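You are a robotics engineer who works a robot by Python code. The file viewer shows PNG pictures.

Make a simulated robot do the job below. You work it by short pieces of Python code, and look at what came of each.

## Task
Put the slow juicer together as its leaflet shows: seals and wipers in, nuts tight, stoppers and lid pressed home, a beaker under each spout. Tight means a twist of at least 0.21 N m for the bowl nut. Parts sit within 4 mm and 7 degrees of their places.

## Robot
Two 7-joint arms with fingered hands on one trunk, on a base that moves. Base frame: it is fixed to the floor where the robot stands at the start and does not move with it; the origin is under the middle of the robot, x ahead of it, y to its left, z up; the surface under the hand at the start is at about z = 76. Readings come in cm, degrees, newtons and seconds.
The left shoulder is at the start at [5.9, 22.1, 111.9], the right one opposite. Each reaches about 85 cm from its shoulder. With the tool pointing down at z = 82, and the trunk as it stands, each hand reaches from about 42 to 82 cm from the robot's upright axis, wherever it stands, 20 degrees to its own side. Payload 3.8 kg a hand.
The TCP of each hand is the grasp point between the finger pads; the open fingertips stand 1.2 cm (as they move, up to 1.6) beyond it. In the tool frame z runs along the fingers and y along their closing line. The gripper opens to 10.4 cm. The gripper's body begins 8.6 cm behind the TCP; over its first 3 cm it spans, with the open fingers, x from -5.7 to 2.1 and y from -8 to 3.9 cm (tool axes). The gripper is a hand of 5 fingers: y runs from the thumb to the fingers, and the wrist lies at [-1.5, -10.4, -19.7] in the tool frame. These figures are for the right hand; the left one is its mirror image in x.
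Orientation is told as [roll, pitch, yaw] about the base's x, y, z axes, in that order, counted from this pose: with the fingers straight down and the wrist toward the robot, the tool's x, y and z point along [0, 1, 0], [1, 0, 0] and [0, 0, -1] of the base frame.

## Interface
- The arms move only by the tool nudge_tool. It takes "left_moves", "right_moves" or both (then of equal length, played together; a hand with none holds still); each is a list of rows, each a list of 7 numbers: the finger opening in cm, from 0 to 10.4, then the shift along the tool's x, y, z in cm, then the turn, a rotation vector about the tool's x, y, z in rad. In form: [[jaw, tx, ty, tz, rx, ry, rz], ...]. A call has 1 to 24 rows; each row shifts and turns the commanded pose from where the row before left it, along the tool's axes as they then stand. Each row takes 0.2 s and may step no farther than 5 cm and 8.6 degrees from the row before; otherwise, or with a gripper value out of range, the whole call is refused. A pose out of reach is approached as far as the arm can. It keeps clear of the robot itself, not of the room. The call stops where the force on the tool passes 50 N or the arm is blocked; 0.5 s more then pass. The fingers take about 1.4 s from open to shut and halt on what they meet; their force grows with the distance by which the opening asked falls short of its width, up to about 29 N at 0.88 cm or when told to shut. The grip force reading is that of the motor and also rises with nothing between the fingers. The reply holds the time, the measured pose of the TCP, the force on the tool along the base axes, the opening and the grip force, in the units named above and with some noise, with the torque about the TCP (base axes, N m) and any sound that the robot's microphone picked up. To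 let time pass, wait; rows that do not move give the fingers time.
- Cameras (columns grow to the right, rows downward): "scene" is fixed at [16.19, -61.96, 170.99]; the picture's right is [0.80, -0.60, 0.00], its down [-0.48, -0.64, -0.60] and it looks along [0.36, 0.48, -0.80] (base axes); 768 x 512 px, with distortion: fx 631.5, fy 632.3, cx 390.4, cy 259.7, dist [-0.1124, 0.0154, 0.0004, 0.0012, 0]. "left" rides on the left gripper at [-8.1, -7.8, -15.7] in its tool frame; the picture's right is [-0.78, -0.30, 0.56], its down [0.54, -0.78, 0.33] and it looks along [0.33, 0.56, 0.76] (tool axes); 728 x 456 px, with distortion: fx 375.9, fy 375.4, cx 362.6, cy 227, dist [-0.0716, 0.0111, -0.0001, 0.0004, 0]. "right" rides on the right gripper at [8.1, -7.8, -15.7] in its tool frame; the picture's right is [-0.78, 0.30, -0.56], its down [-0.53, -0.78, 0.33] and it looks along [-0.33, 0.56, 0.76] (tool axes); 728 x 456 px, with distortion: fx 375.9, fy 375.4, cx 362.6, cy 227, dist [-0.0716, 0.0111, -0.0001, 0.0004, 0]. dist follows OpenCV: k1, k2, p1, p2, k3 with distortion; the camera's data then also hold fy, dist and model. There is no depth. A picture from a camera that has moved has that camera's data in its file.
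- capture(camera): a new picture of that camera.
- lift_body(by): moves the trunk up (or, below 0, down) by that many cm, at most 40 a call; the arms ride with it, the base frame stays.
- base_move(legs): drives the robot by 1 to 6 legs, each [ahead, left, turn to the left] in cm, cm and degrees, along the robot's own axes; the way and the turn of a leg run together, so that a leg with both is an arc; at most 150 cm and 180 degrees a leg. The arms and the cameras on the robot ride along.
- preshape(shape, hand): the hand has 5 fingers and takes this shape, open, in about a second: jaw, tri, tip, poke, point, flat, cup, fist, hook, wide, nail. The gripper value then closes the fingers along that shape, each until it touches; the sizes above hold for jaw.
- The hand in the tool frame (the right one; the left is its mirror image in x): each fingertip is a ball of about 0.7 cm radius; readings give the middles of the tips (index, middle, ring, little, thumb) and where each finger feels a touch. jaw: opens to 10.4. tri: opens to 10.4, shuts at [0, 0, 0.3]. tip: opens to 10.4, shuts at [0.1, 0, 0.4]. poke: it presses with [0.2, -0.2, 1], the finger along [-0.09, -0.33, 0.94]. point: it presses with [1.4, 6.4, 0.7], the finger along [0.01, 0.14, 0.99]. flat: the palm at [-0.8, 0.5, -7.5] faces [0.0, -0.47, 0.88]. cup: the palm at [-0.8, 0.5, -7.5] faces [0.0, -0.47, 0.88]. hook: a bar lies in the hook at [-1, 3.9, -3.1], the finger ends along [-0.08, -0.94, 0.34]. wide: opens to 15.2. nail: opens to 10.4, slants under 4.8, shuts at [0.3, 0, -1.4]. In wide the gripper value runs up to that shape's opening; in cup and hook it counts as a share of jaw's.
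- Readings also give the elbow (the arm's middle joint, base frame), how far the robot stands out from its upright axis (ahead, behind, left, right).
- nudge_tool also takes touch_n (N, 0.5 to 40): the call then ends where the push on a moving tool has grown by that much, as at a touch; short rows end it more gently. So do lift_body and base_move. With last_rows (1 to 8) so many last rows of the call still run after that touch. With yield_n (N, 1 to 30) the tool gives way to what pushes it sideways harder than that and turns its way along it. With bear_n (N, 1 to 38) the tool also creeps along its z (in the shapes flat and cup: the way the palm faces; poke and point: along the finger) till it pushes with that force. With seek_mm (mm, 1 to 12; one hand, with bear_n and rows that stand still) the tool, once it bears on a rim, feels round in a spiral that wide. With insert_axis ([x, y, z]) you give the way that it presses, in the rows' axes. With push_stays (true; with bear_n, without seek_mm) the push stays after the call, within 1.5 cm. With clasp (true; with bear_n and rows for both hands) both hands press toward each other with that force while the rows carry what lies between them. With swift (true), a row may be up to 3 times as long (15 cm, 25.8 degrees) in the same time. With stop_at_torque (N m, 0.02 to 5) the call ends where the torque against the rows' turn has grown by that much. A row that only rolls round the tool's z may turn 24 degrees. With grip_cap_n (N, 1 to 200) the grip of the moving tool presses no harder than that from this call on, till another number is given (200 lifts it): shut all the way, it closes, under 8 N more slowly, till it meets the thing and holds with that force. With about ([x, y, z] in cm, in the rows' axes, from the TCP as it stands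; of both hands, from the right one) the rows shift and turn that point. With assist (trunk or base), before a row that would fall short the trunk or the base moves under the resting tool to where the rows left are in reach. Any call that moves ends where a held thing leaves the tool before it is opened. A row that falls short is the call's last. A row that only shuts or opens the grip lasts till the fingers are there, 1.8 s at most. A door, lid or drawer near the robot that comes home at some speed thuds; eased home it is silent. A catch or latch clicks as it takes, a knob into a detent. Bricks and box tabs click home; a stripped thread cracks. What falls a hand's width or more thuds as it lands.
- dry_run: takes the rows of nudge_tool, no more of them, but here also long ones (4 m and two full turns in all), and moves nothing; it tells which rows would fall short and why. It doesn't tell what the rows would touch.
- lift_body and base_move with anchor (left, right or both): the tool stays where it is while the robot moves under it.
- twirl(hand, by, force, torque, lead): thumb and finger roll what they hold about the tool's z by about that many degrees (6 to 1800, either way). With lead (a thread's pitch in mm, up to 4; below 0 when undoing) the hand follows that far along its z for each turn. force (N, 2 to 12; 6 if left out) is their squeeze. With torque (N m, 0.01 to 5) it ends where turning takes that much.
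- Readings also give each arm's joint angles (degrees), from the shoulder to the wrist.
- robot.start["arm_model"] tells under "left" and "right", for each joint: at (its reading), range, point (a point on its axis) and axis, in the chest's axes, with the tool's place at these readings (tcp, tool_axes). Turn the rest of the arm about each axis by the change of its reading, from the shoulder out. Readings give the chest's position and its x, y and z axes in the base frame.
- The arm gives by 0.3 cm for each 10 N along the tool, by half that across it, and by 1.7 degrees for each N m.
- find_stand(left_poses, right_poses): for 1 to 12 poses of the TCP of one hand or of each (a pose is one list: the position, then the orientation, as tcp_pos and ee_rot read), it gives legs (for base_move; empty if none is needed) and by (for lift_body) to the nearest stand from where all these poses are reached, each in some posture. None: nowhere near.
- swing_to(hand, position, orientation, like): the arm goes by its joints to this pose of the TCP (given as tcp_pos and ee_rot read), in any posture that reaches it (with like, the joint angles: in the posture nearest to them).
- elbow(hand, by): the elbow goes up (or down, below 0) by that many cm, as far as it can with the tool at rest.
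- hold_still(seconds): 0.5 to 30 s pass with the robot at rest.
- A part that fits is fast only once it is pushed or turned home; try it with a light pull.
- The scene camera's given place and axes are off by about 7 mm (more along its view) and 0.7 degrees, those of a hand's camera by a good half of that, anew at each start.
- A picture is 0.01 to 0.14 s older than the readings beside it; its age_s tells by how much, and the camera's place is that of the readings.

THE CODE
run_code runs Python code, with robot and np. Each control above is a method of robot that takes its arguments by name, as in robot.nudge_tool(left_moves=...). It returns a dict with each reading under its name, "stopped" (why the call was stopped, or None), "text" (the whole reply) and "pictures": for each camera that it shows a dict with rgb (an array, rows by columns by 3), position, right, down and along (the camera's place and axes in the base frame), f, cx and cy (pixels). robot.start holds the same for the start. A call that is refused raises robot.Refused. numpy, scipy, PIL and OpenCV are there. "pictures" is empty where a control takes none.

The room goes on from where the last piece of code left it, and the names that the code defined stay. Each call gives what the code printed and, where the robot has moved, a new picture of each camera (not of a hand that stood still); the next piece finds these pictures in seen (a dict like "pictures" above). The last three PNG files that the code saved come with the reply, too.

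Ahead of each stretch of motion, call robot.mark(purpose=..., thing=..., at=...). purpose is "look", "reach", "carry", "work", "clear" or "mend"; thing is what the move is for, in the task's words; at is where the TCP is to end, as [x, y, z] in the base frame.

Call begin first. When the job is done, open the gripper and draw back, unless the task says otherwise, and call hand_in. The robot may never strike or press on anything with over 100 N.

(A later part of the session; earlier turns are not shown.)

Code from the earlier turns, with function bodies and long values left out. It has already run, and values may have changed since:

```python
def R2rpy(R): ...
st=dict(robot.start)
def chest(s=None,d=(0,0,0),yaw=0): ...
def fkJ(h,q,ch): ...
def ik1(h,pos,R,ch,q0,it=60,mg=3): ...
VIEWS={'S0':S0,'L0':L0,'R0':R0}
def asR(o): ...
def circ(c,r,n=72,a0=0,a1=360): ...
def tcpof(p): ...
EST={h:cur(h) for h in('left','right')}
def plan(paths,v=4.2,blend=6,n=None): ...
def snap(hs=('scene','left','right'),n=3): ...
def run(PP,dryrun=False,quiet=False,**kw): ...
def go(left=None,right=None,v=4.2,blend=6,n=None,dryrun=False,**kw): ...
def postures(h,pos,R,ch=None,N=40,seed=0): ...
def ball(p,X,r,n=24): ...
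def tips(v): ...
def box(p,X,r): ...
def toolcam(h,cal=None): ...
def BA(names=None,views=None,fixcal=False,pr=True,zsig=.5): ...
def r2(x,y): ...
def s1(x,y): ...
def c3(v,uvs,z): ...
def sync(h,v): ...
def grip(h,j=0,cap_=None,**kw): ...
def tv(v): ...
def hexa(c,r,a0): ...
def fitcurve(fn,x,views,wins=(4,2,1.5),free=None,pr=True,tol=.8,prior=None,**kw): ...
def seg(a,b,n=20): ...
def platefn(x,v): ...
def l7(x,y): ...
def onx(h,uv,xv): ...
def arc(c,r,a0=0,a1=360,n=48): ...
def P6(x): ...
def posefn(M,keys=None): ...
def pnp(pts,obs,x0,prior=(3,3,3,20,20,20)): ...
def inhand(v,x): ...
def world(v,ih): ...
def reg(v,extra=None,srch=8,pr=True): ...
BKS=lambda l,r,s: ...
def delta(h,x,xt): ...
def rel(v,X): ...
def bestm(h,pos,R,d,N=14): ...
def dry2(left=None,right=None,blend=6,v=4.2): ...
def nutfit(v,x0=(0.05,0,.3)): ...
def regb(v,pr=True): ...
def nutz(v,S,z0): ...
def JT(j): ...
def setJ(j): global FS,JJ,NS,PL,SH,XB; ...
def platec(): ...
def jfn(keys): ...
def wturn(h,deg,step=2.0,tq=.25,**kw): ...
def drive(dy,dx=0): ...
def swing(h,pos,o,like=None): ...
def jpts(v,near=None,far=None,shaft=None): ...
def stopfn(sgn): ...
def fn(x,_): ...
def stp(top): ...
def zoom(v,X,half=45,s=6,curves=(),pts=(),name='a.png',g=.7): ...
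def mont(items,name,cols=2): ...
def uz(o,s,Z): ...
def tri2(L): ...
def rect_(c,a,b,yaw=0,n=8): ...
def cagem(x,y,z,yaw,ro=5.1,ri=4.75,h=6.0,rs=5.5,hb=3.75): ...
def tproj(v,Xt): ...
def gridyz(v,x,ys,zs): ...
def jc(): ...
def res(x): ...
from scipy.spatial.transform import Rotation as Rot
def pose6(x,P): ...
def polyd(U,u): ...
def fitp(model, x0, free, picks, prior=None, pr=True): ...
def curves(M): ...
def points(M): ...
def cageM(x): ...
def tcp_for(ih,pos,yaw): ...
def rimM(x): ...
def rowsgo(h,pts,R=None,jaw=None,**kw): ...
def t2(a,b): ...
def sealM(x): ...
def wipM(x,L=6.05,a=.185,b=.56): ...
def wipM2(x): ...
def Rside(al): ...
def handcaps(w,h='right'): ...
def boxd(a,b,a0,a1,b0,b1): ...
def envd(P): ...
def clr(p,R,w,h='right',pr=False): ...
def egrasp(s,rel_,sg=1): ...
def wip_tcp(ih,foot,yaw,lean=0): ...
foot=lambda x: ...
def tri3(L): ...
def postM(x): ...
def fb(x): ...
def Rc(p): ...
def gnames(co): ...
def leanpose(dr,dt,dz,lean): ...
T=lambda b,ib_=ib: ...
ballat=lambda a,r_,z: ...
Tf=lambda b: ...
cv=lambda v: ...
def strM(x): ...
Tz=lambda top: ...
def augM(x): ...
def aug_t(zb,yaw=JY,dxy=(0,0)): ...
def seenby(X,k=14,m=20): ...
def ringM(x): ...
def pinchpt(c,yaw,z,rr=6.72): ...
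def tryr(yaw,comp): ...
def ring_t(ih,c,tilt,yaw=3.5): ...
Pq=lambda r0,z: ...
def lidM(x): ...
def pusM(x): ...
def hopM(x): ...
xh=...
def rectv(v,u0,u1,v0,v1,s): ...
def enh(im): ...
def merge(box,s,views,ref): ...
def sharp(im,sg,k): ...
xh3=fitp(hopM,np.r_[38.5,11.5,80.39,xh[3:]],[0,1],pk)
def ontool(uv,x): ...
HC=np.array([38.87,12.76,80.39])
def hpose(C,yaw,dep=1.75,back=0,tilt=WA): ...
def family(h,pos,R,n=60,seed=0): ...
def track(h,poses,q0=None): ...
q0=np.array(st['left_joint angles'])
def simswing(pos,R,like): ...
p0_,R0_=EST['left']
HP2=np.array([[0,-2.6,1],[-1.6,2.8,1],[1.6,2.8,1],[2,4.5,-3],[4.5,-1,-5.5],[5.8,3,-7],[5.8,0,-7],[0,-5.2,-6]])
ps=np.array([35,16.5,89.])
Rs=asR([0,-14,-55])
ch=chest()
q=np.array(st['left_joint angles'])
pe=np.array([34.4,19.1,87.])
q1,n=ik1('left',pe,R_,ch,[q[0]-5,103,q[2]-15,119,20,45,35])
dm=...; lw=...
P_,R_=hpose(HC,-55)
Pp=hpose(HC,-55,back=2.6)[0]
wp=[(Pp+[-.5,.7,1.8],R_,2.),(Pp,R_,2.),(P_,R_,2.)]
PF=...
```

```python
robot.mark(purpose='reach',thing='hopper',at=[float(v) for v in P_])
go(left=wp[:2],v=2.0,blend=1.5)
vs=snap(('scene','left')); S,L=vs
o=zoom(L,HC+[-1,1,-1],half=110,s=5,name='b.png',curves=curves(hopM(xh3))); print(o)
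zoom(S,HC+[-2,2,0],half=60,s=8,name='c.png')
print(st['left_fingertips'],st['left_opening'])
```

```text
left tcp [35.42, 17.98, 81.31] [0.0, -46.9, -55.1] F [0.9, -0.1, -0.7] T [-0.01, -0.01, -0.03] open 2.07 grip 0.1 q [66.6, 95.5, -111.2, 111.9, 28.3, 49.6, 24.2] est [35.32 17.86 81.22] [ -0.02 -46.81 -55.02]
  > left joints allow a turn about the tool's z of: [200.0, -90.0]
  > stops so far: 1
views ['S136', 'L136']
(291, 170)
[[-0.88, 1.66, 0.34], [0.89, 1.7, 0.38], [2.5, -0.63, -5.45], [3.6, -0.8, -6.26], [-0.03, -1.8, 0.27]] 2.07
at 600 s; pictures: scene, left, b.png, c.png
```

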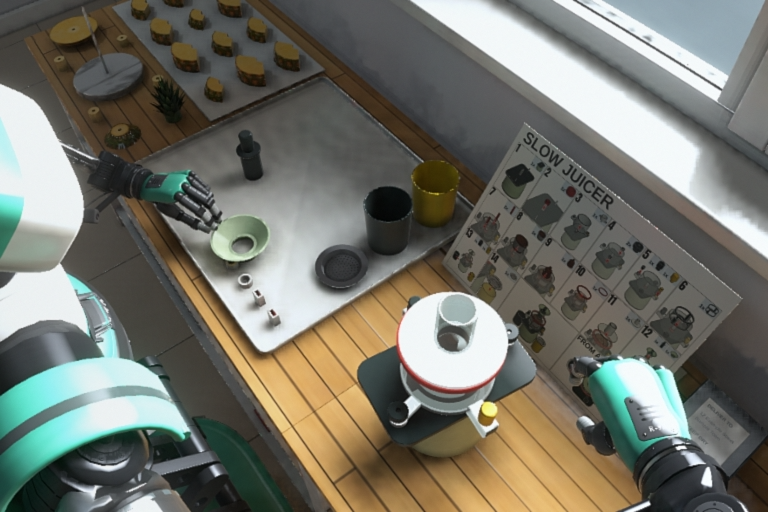

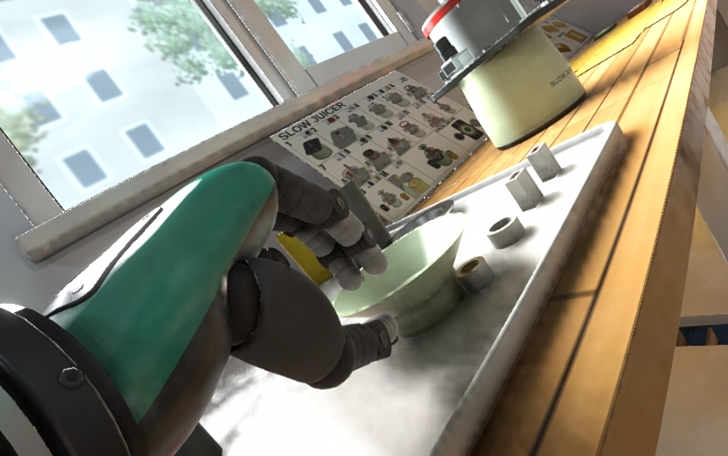

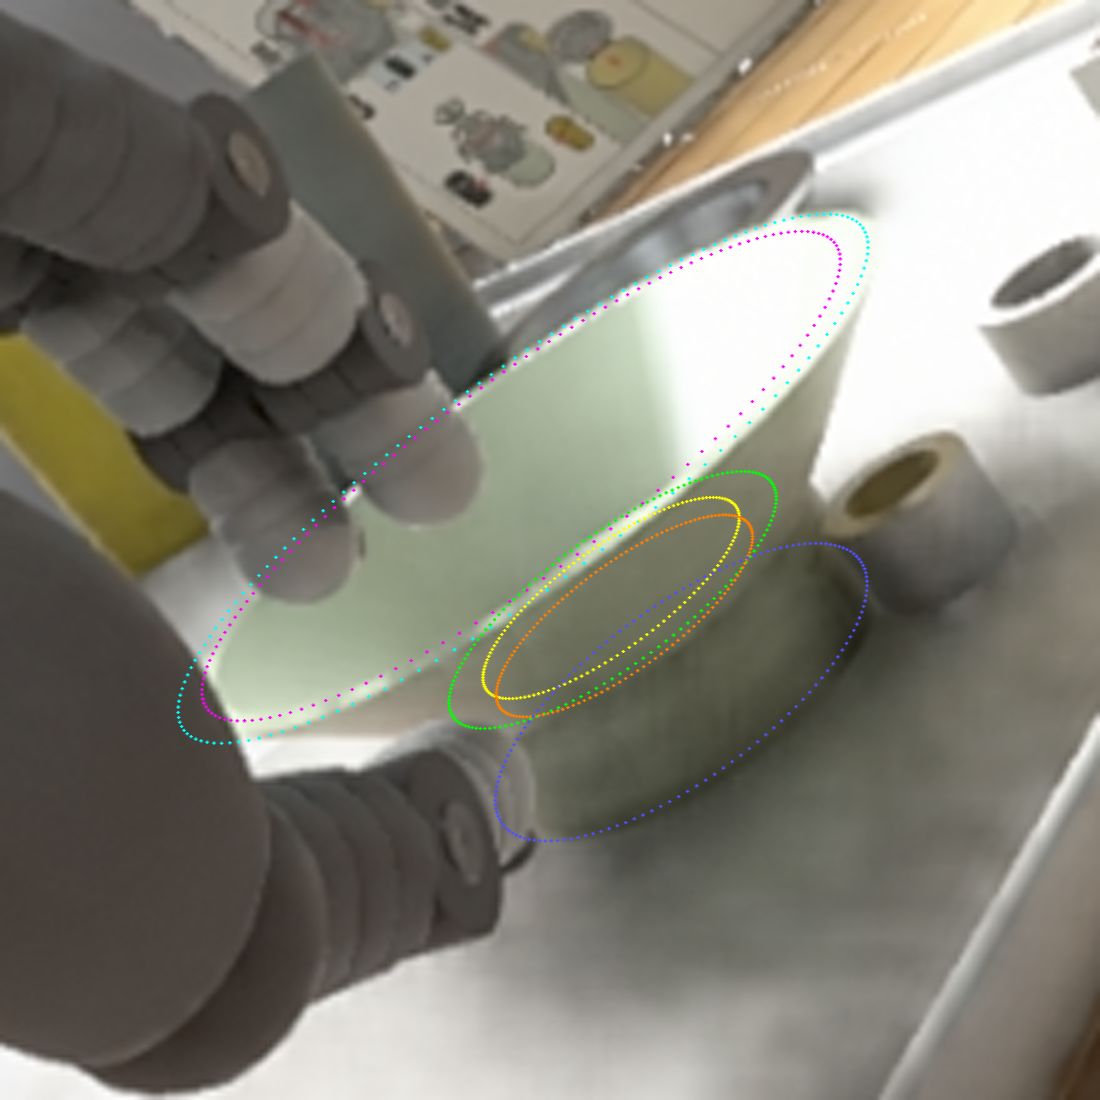

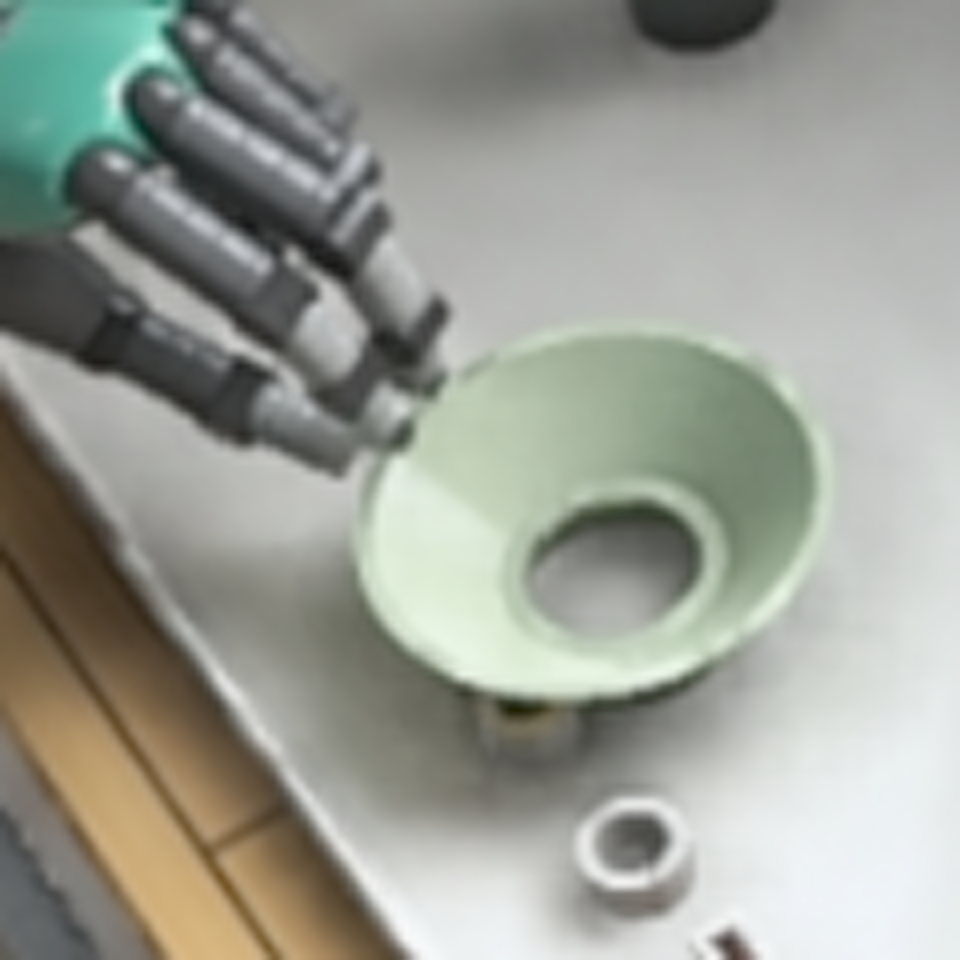

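```python
P_,R_=hpose(HC,-55,dep=1.9)
rowsgo('left',[EST['left'][0]+(P_-EST['left'][0])*k for k in(.35,.7,1.)])
r=grip('left',0,9); print(r.get('left_touch'))
robot.mark(purpose='carry',thing='hopper',at=[float(v) for v in PF])
r=rowsgo('left',[P_+[.1,0,.5],P_+[.4,-.2,1.4],P_+[.8,-.5,2.8]]); print(r.get('left_touch'),r['left_fingertips'])
vs=snap(('scene','left'),n=1); S,L=vs
xe=np.r_[HC+[.8,-.5,2.8],xh[3:]]
o=zoom(L,xe[:3]+[0,0,-1],half=110,s=5,name='b.png',curves=curves(hopM(xe))); print(o)
o=zoom(S,xe[:3],half=60,s=8,name='c.png',curves=curves(hopM(xe))[:1]); print(o)
```

```text
left tcp [36.53, 16.04, 79.39] [0.0, -46.7, -55.2] F [-0.1, 0.6, -0.8] T [0.02, -0.02, 0.03] open 2.07 grip 0.0 q [65.8, 90.0, -111.9, 109.5, 32.4, 48.3, 20.0] est [36.49 16.16 79.32] [ -0.02 -46.8  -55.04]
  > left joints allow a turn about the tool's z of: [230.0, -100.0]
  > stops so far: 1
left tcp [36.52, 16.05, 79.44] [0.0, -46.7, -55.2] F [-0.6, -0.8, 0.5] T [-0.01, 0.0, -0.02] open 0.0 grip 9.0 q [65.8, 90.1, -111.9, 109.6, 32.4, 48.3, 20.0] est [36.51 16.14 79.33] [ -0.01 -46.79 -55.06]
  > left_mean force: [0.0, -0.24, 0.43]
  > left_touch: [[-0.83, 0.05, 0.48], [0.97, 0.24, 0.34], -, -, [0.09, -0.14, 0.16]]
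  > right_mean force: [-0.21, -0.05, -0.09]
  > left joints allow a turn about the tool's z of: [230.0, -100.0]
  > stops so far: 1
[[-0.69, 0.59, 0.38], [0.84, 0.75, 0.48], [2.44, -0.74, -5.68], [3.57, -0.82, -6.28], [0.05, -0.67, 0.31]]
[[-0.83, 0.05, 0.48], [0.97, 0.24, 0.34], None, None, [0.09, -0.14, 0.16]]
left tcp [37.12, 15.77, 82.18] [0.0, -46.5, -55.1] F [-0.2, -0.3, -0.5] T [0.07, 0.01, -0.03] open 0.0 grip 8.6 q [67.3, 93.5, -108.9, 113.9, 29.8, 44.7, 24.6] est [37.23 15.73 82.12] [ -0.02 -46.71 -55.05]
  > left_touch: [[-0.84, 0.06, 0.24], [0.93, 0.25, 0.37], -, -, [0.0, -0.07, 0.31]]
  > left joints allow a turn about the tool's z of: [210.0, -90.0]
  > stops so far: 1
[[-0.84, 0.06, 0.24], [0.93, 0.25, 0.37], None, None, [0.0, -0.07, 0.31]] [[-0.69, 0.59, 0.38], [0.91, 0.71, 0.4], [2.51, -0.54, -6.45], [3.62, -0.58, -6.89], [0.05, -0.67, 0.31]]
views ['S137', 'L137']
(269, 150)
(183, 165)
at 604 s; pictures: scene, left, b.png, c.png
```

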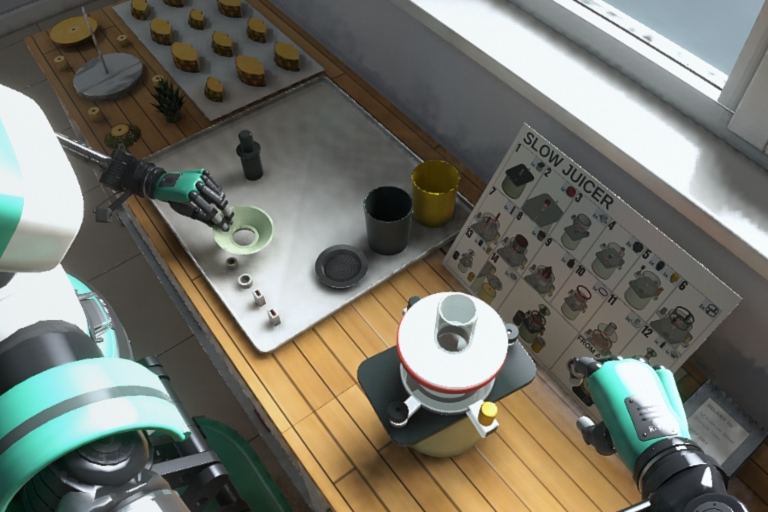

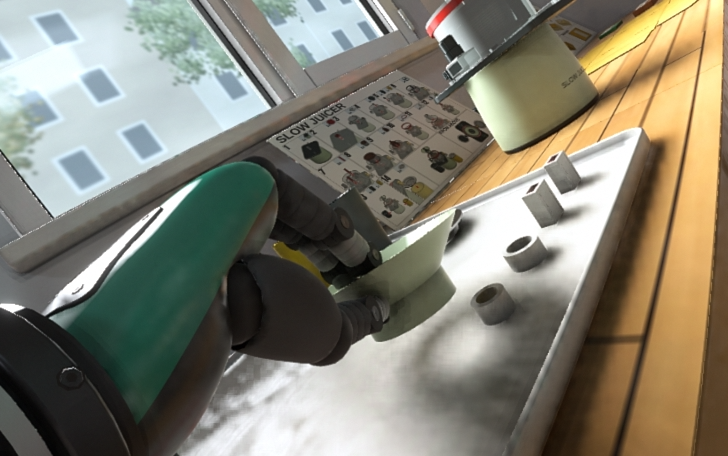

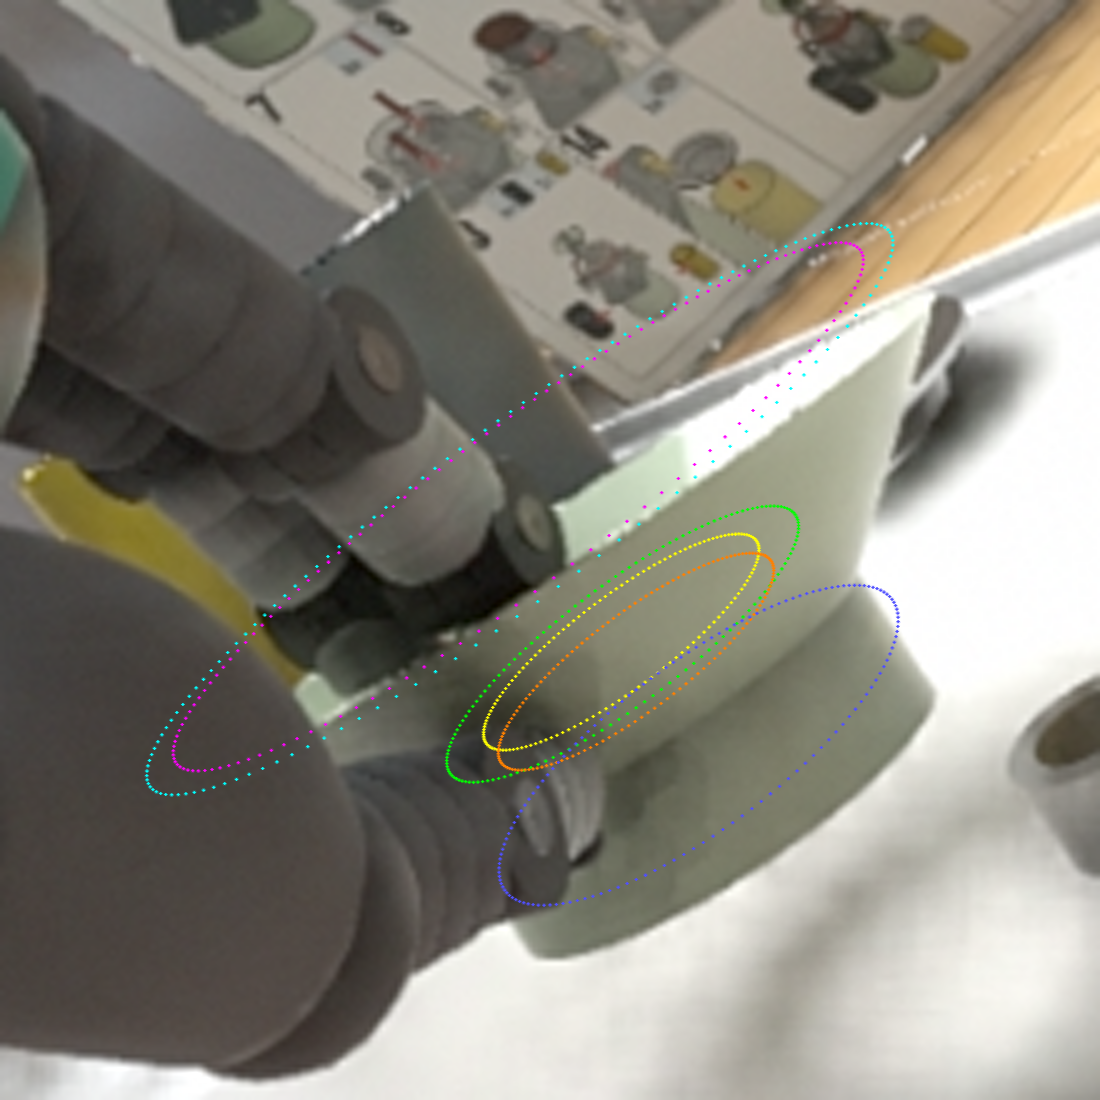

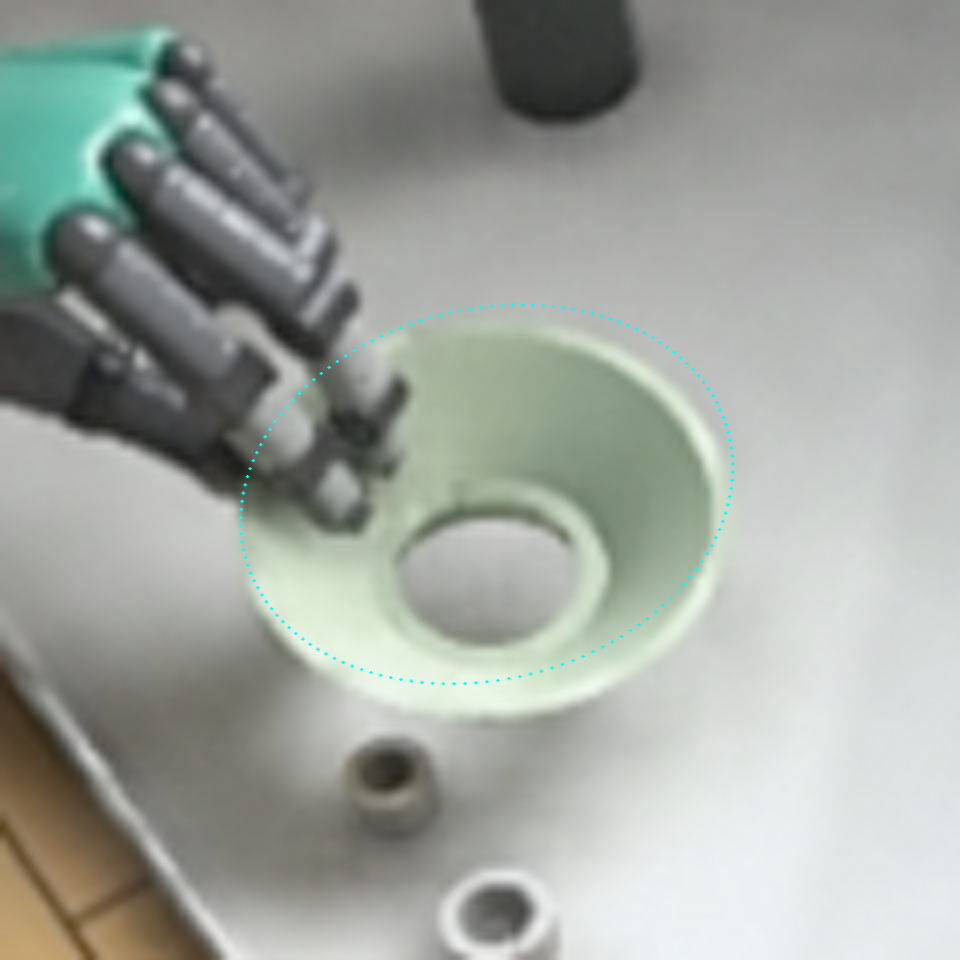

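```python
pk=[('L137',(269,150),5,dict(to=[(935,292),(850,372),(750,445),(650,512),(560,570),(450,640),(340,715),(700,425),(800,352)],
  bo=[(935,698),(900,755),(830,820),(740,880),(650,930),(560,960),(525,945)])),
  ('S137',(183,165),8,dict(to=[(490,325),(600,350),(690,425),(727,520),(700,620),(620,690),(490,720),(370,695),(280,630),(245,560)],hi=[(395,575),(430,525),(500,505),(570,535),(578,590),(490,648),(425,628)]))]
xi=fitp(hopM,xe,[0,1,2,3,4],pk)
ihh=inhand('L137',xi[:6]); print(ihh[0].round(2),ihh[1][:,2].round(3),np.degrees(np.arctan2(ihh[1][1,2],-ihh[1][2,2])).round(1),np.degrees(np.arcsin(ihh[1][0,2])).round(1))
vs=snap(('left',),n=1); L=vs[0]
xw=np.r_[world(L,ihh),xh[6:]]
zoom(L,xe[:3]+[0,0,-1],half=110,s=5,name='b.png',curves=curves(hopM(xw)))
zoom('L137',xe[:3]+[0,0,-1],half=110,s=5,name='c.png',curves=curves(hopM(xi)))
```

```text
fit [39.5  12.29 82.38  7.98  6.02  0.    5.53  5.13  2.31  2.67  2.09  0.31  3.02  3.9 ] rms 0.65 max 2.16
[-0.14  3.12  2.78] [ 0.01  0.83 -0.55] 56.6 0.3
views ['L138']
at 604 s; pictures: b.png, c.png
```

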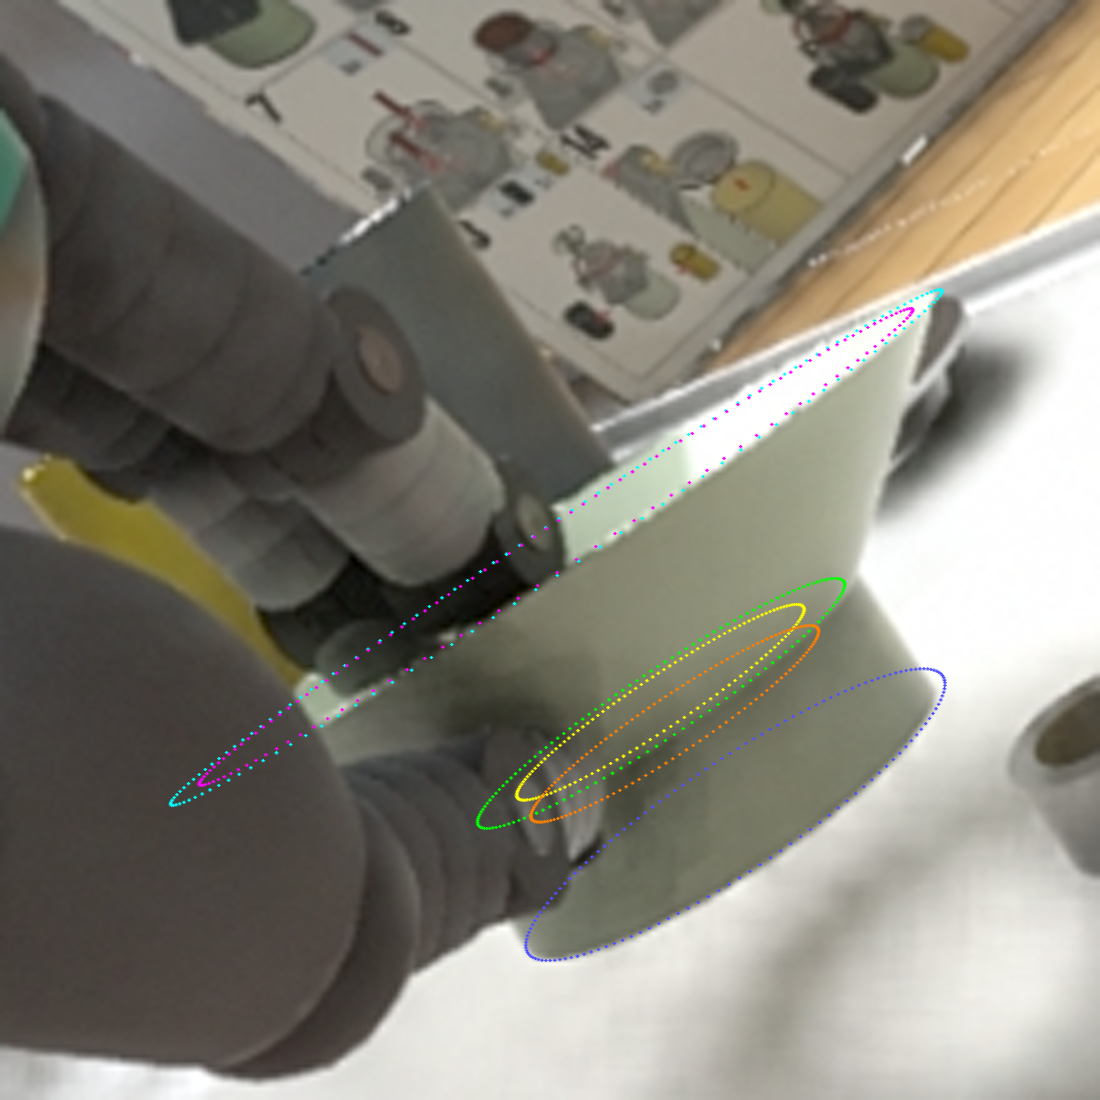

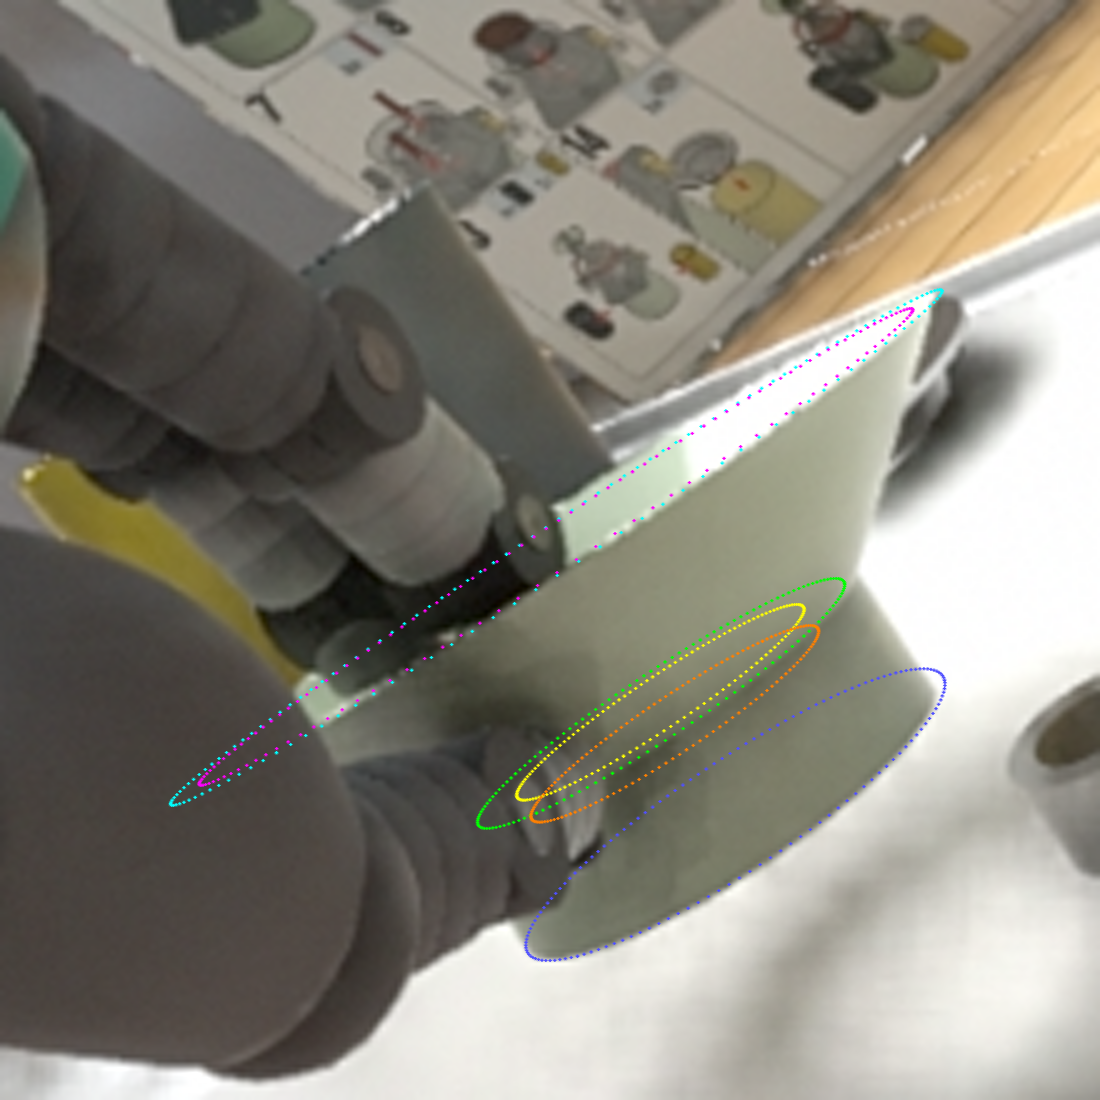

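```python
def hop_t(ih,C,yaw):
    "tool pose that sets the held thing level with its origin at C, the hand heading yaw"
    R0=asR([0,-56.6,yaw]); a=R0@ih[1][:,2]; k=np.cross(a,[0,0,1.]); R=Rot.from_rotvec(k/np.linalg.norm(k)*np.arcsin(np.linalg.norm(k))).as_matrix()@R0
    return np.array(C,float)-R@ih[0],R
CH=np.array([47.5,-33.85,108.62])
PF,RF=hop_t(ihh,CH,-55); print(PF,R2rpy(RF))
for mid in ([46,8,96],[47,9,97],[49,7,97]):
    w2=[(np.array([38.5,15,86]),asR([0,-50,-55])),(np.array(mid,float),RF),(np.array([47,-16,110.8]),RF),(PF+[0,0,3.4],RF)]
    dry2(left=w2,v=3.2)
    PP=plan({'left':w2},2.,6)['left']; TT=track('left',[(a,b) for a,b,c in PP])
    print([t[0][3:].round(0).astype(int).tolist() for t in TT[::3]])
```

```text
[ 45.3  -30.45 107.55] [  0.52 -56.6  -55.43]
21 ['every row is in reach']
[[114, 30, 45, 25], [118, 31, 42, 29], [120, 34, 37, 31], [123, 39, 31, 30], [127, 49, 23, 24], [131, 71, 14, 4], [132, 122, 12, -44], [132, 147, 20, -60], [129, 158, 28, -65], [125, 163, 35, -66], [118, 163, 43, -52]]
22 ['every row is in reach']
[[114, 30, 45, 25], [118, 31, 43, 30], [119, 33, 38, 33], [121, 36, 32, 35], [125, 44, 24, 30], [129, 64, 14, 12], [132, 119, 10, -41], [131, 146, 19, -60], [129, 157, 27, -65], [125, 163, 35, -66], [118, 163, 43, -52]]
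22 ['every row is in reach']
[[114, 30, 45, 25], [117, 31, 42, 29], [119, 33, 37, 32], [119, 37, 32, 33], [121, 43, 25, 30], [126, 57, 16, 18], [129, 104, 6, -29], [131, 141, 16, -57], [129, 155, 25, -64], [126, 162, 33, -66], [121, 163, 40, -58], [116, 163, 47, -41]]
at 604 s; pictures: scene
```

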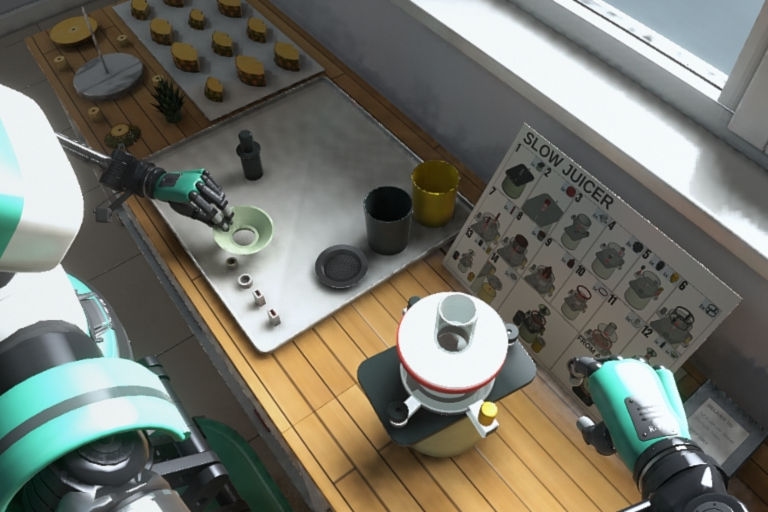

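```python
out=[]
for mid in ([46,8,96],[47,11,99],[50,8,98]):
  for pit in (-48,-52,-56.6):
    for ym in (-55,-62,-70):
      w2=[(np.array([38.5,15,86]),asR([0,-48,-56])),(np.array(mid,float),asR([0,pit,ym])),(np.array([47,-16,110.8]),asR([0,-56.6,(ym-55)/2])),(PF+[0,0,3.4],RF)]
      PP=plan({'left':w2},2.,6)['left']; TT=np.array([t[0] for t in track('left',[(a,b) for a,b,c in PP])])
      out.append((round(np.abs(np.diff(TT[:,4])).max()),mid,pit,ym,TT[:,4].min().round(),TT[:,4].max().round(),TT[:,3].max().round(),TT[-1].round(0)))
for t in sorted(out,key=lambda t:t[0])[:14]: print(t)
```

```text
(2, [50, 8, 98], -52, -70, np.float64(2.0), np.float64(29.0), np.float64(125.0), array([ 75.,  18., -72., 116.,   2., -39.,  64.]))
(3, [46, 8, 96], -48, -62, np.float64(5.0), np.float64(29.0), np.float64(129.0), array([ 68.,  15., -66., 116.,   5., -39.,  54.]))
(3, [46, 8, 96], -48, -70, np.float64(1.0), np.float64(29.0), np.float64(126.0), array([ 78.,  19., -74., 116.,   1., -39.,  68.]))
(3, [46, 8, 96], -52, -70, np.float64(4.0), np.float64(29.0), np.float64(126.0), array([ 71.,  17., -69., 116.,   4., -39.,  58.]))
(3, [47, 11, 99], -48, -62, np.float64(1.0), np.float64(29.0), np.float64(129.0), array([ 77.,  18., -73., 116.,   1., -39.,  67.]))
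(3, [47, 11, 99], -52, -62, np.float64(6.0), np.float64(30.0), np.float64(129.0), array([ 67.,  15., -65., 116.,   6., -39.,  51.]))
(3, [47, 11, 99], -52, -70, np.float64(1.0), np.float64(29.0), np.float64(126.0), array([ 77.,  18., -73., 116.,   1., -39.,  66.]))
(3, [47, 11, 99], -56.6, -70, np.float64(5.0), np.float64(29.0), np.float64(126.0), array([ 70.,  16., -67., 116.,   5., -39.,  56.]))
(3, [50, 8, 98], -48, -62, np.float64(2.0), np.float64(29.0), np.float64(128.0), array([ 75.,  18., -72., 116.,   2., -39.,  64.]))
(3, [50, 8, 98], -48, -70, np.float64(-1.0), np.float64(29.0), np.float64(125.0), array([ 81.,  20., -77., 116.,  -1., -39.,  73.]))
(3, [50, 8, 98], -52, -62, np.float64(6.0), np.float64(31.0), np.float64(128.0), array([ 66.,  14., -64., 116.,   6., -40.,  51.]))
(3, [50, 8, 98], -56.6, -70, np.float64(5.0), np.float64(29.0), np.float64(125.0), array([ 69.,  15., -66., 116.,   5., -39.,  54.]))
(4, [46, 8, 96], -52, -62, np.float64(9.0), np.float64(43.0), np.float64(129.0), array([ 59.,  11., -59., 116.,   9., -40.,  40.]))
(4, [46, 8, 96], -56.6, -70, np.float64(7.0), np.float64(35.0), np.float64(126.0), array([ 65.,  14., -63., 116.,   7., -40.,  49.]))
at 604 s; pictures: none, as the robot has not moved
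```

```python
w2=[(np.array([38.5,15,86]),asR([0,-48,-56])),(np.array([46,8,97.]),asR([0,-49,-64])),(np.array([46.5,-16,110.8]),asR([0,-56,-60])),(PF+[0,0,3.2],RF)]
dry2(left=w2,v=3.0)
r=go(left=w2,v=3.0); print(r.get('left_touch'))
vs=snap(n=2); S,L,Rv=vs
xw=np.r_[world(L,ihh),xh[6:]]; print(xw.round(2))
chute=[circ([47.5,-33.85,106.0],2.51),circ([47.5,-33.85,106.0],2.08)]
C_=curves(hopM(xw))
print(zoom(L,xw[:3]+[0,0,-3],half=110,s=5,name='a.png',curves=[C_[0],C_[5]]+chute))
print(zoom(Rv,xw[:3]+[0,0,-3],half=90,s=6,name='b.png',curves=[C_[0],C_[5]]+chute))
print(zoom(S,xw[:3]+[0,0,-2],half=70,s=7,name='c.png',curves=[C_[0],C_[3]]+chute))
```

```text
23 ['every row is in reach']
left tcp [45.22, -30.41, 111.01] [0.9, -56.9, -55.8] F [-0.8, -0.1, -0.4] T [0.03, 0.02, 0.01] open 0.0 grip 9.2 q [70.1, 16.1, -67.4, 116.4, 3.9, -39.5, 56.5] est [ 45.29 -30.41 110.84] [  0.66 -56.71 -55.53]
  > left_touch: [[-0.84, 0.08, 0.32], [0.98, 0.23, 0.26], -, -, [0.04, -0.06, 0.43]]
  > left joints allow a turn about the tool's z of: [180.0, -70.0]
  > stops so far: 1
[[-0.84, 0.08, 0.32], [0.98, 0.23, 0.26], None, None, [0.04, -0.06, 0.43]]
views ['S139', 'L139', 'R139']
[ 47.49 -33.65 112.09  -0.12  -0.39  -0.26   5.53   5.13   2.31   2.67   2.09   0.31   3.02   3.9 ]
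(296, 189)
(169, 21)
(388, 218)
at 609 s; pictures: scene, left, a.png, b.png, c.png
```

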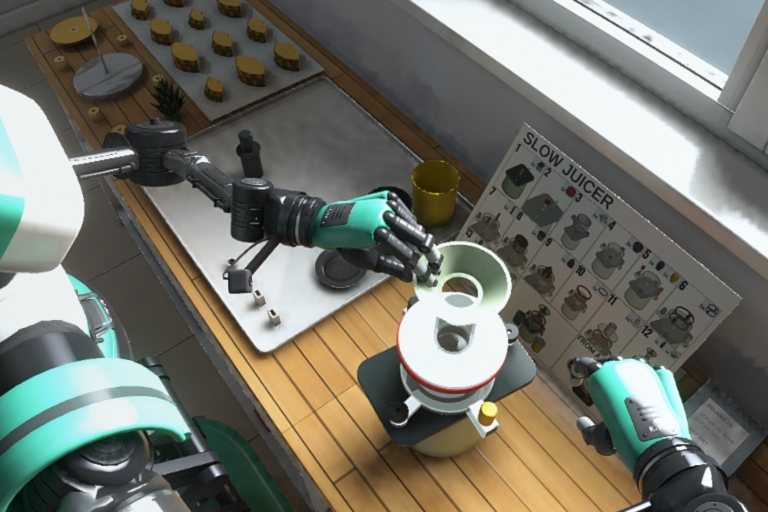

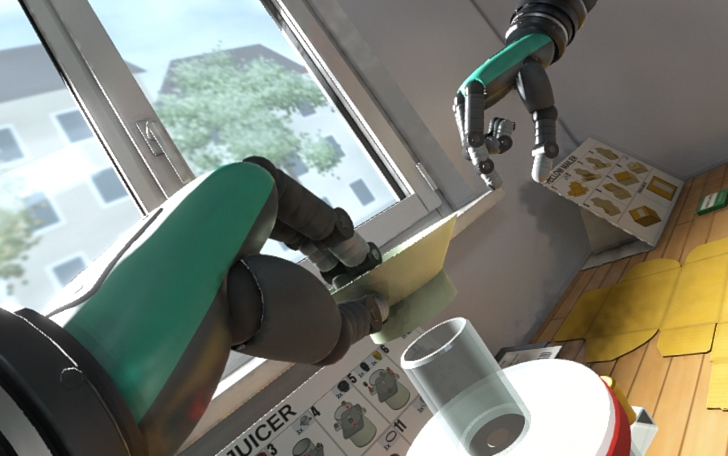

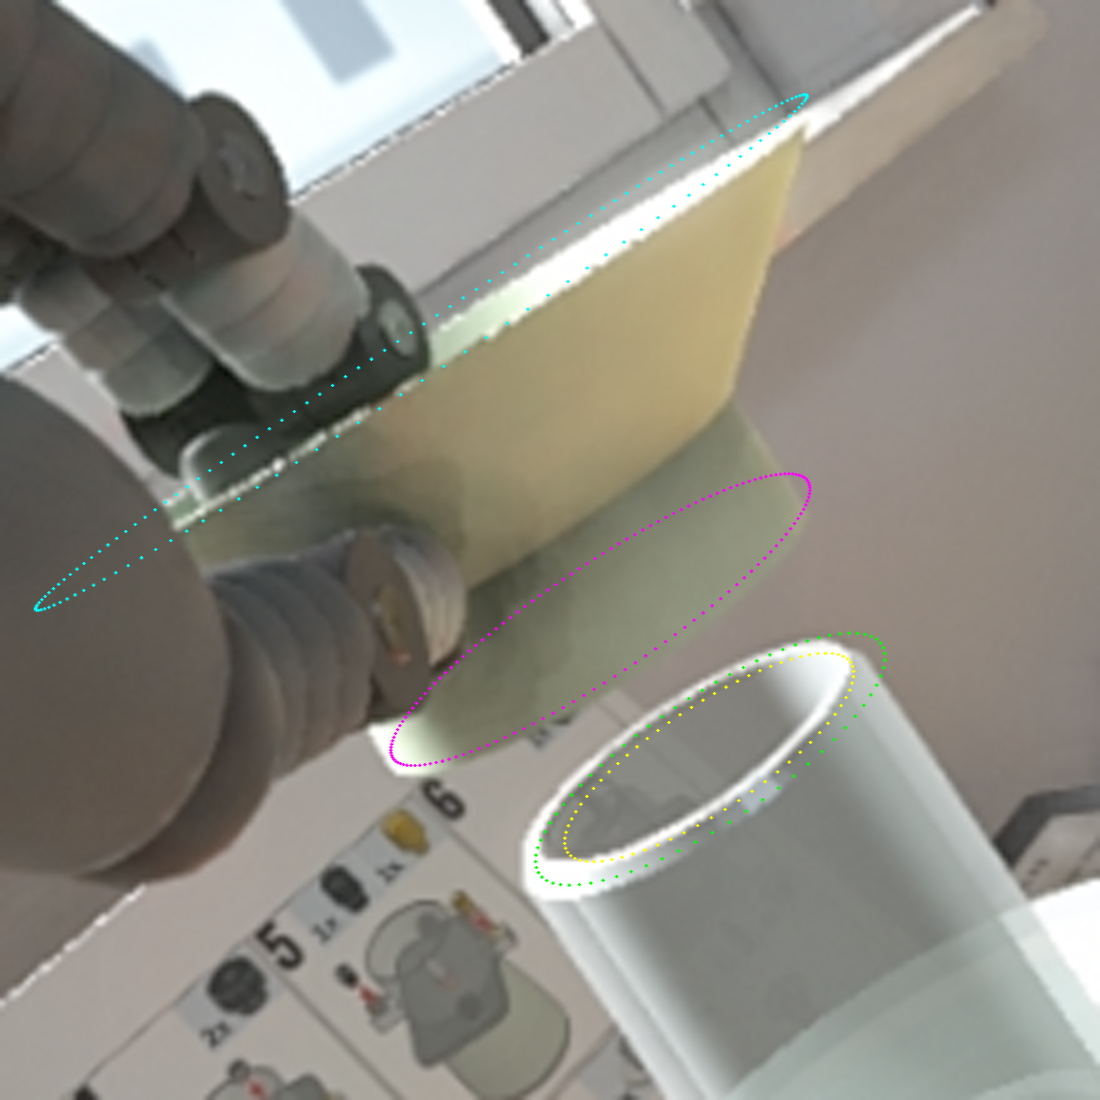

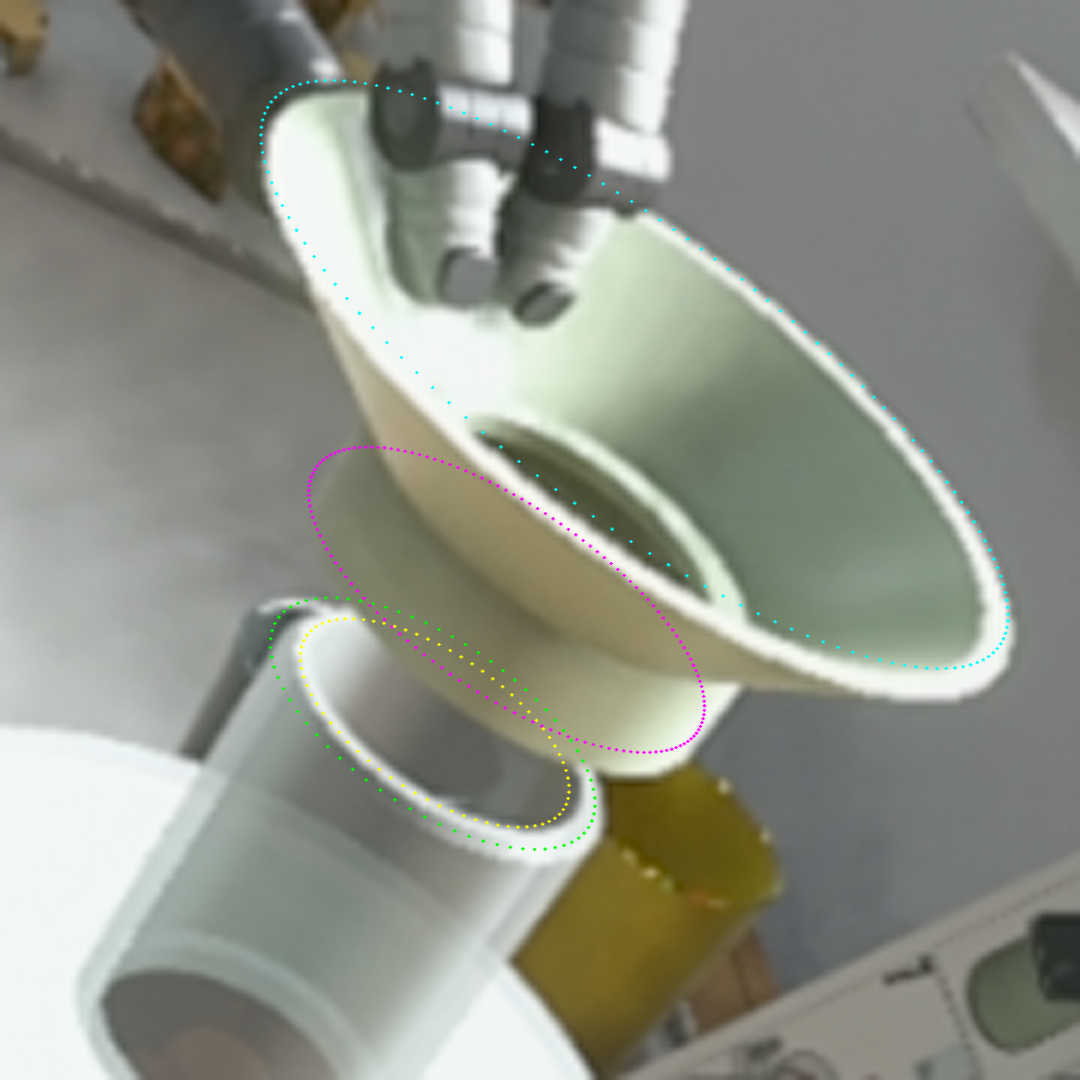

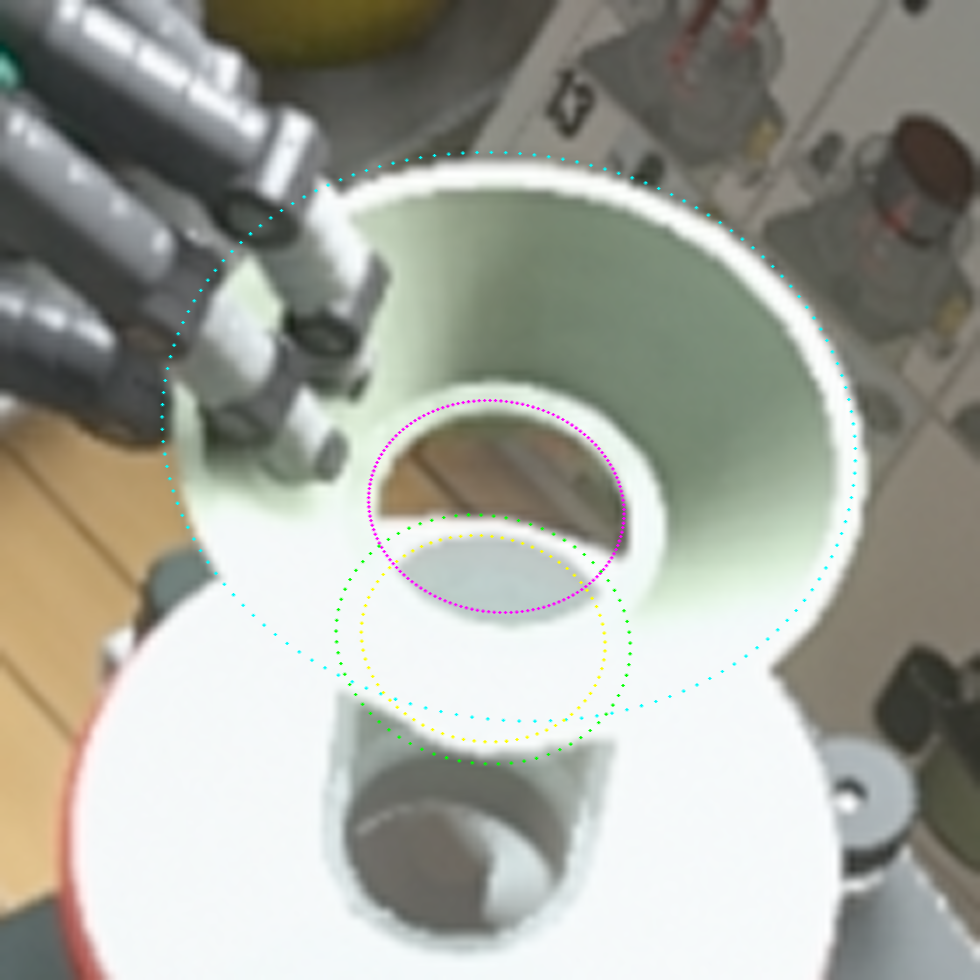

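```python
pkH=[('L139',(296,189),5,dict(to=[(805,128),(700,205),(600,268),(500,328),(380,412),(280,470),(180,528),(700,170),(560,255),(440,325)],bo=[(805,515),(770,560),(700,620),(620,682),(520,738),(440,772),(395,772)])),
 ('R139',(169,21),6,dict(to=[(266,150),(285,102),(330,90),(275,210),(320,298),(400,397),(500,485),(600,563),(700,625),(800,672),(900,698),(980,693),(1014,630),(990,545),(920,440),(830,347),(740,275),(650,213)],bo=[(312,520),(335,585),(400,652),(480,715),(560,758),(630,776),(680,768)])),
 ('S139',(388,218),7,dict(to=[(500,158),(620,175),(730,225),(810,305),(860,410),(868,490),(840,590),(790,655),(175,450),(195,540),(360,188)],hi=[(378,510),(400,455),(450,422),(500,412),(570,435),(615,485),(628,540),(580,605),(510,625),(440,605)]))]
xi=fitp(hopM,np.r_[xw[:5],0,xw[6:]],[0,1,2,3,4,6,12],pkH,prior={6:(5.53,.05),12:(3.02,.05)})
def chM(x): return dict(o=circ(x[:3],x[3],n=145),i=circ(x[:3],x[4],n=145))
pkC=[('L139',(296,189),5,dict(o=[(523,865),(545,810),(600,755),(680,695),(760,655),(820,638),(860,655),(560,900),(620,888),(700,850),(790,785)],i=[(543,850),(600,775),(700,700),(800,657),(840,675),(800,738),(720,805),(640,845),(580,860)])),
 ('R139',(169,21),6,dict(o=[(278,650),(290,615),(300,715),(360,783),(440,835),(530,862),(590,845),(604,805)],i=[(303,665),(330,722),(400,785),(470,820),(530,833),(575,818),(583,795)])),
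 ('S139',(388,218),7,dict(o=[(400,522),(470,517),(550,528),(610,552)],i=[(420,548),(480,535),(550,555)]))]
xc_=fitp(chM,[47.5,-33.85,106,2.51,2.08],[0,1,2,3,4],pkC)
M=hopM(xi); cb=M['bo'].mean(0); print('collar bottom',cb.round(2),'d',(xc_[:3]-cb).round(2))
for v,o,s,D in pkH:
    a=fitp(hopM,xi,[0,1,2],[(v,o,s,D)],prior={0:(xi[0],.1),1:(xi[1],.1),2:(xi[2],.1)},pr=False); b=fitp(chM,xc_,[0,1,2],[p for p in pkC if p[0]==v],prior={0:(xc_[0],.1),1:(xc_[1],.1),2:(xc_[2],.1)},pr=False); print(v,(b[:3]-hopM(a)['bo'].mean(0)).round(2))
print(tcpof(VIEWS['L139'])[0],EST['left'][0])
zoom('R139',xw[:3]+[0,0,-3],half=90,s=6,name='b.png',curves=[M['to'],M['bo']]+curves(chM(xc_)))
```

```text
fit [ 47.57 -33.89 111.97   1.73  -0.59   0.     5.59   5.13   2.31   2.67   2.09   0.31   3.09   3.9 ] rms 0.7 max 2.08
fit [ 47.7  -33.86 105.97   2.63   2.08] rms 1.17 max 4.35
collar bottom [ 47.61 -33.78 108.07] d [ 0.09 -0.08 -2.11]
L139 [ 0.01 -0.18 -2.08]
R139 [ 0.09  0.01 -2.2 ]
S139 [ 0.01 -0.07 -2.06]
[ 45.29 -30.27 110.99] [ 45.29 -30.41 110.84]
at 609 s; pictures: b.png
```

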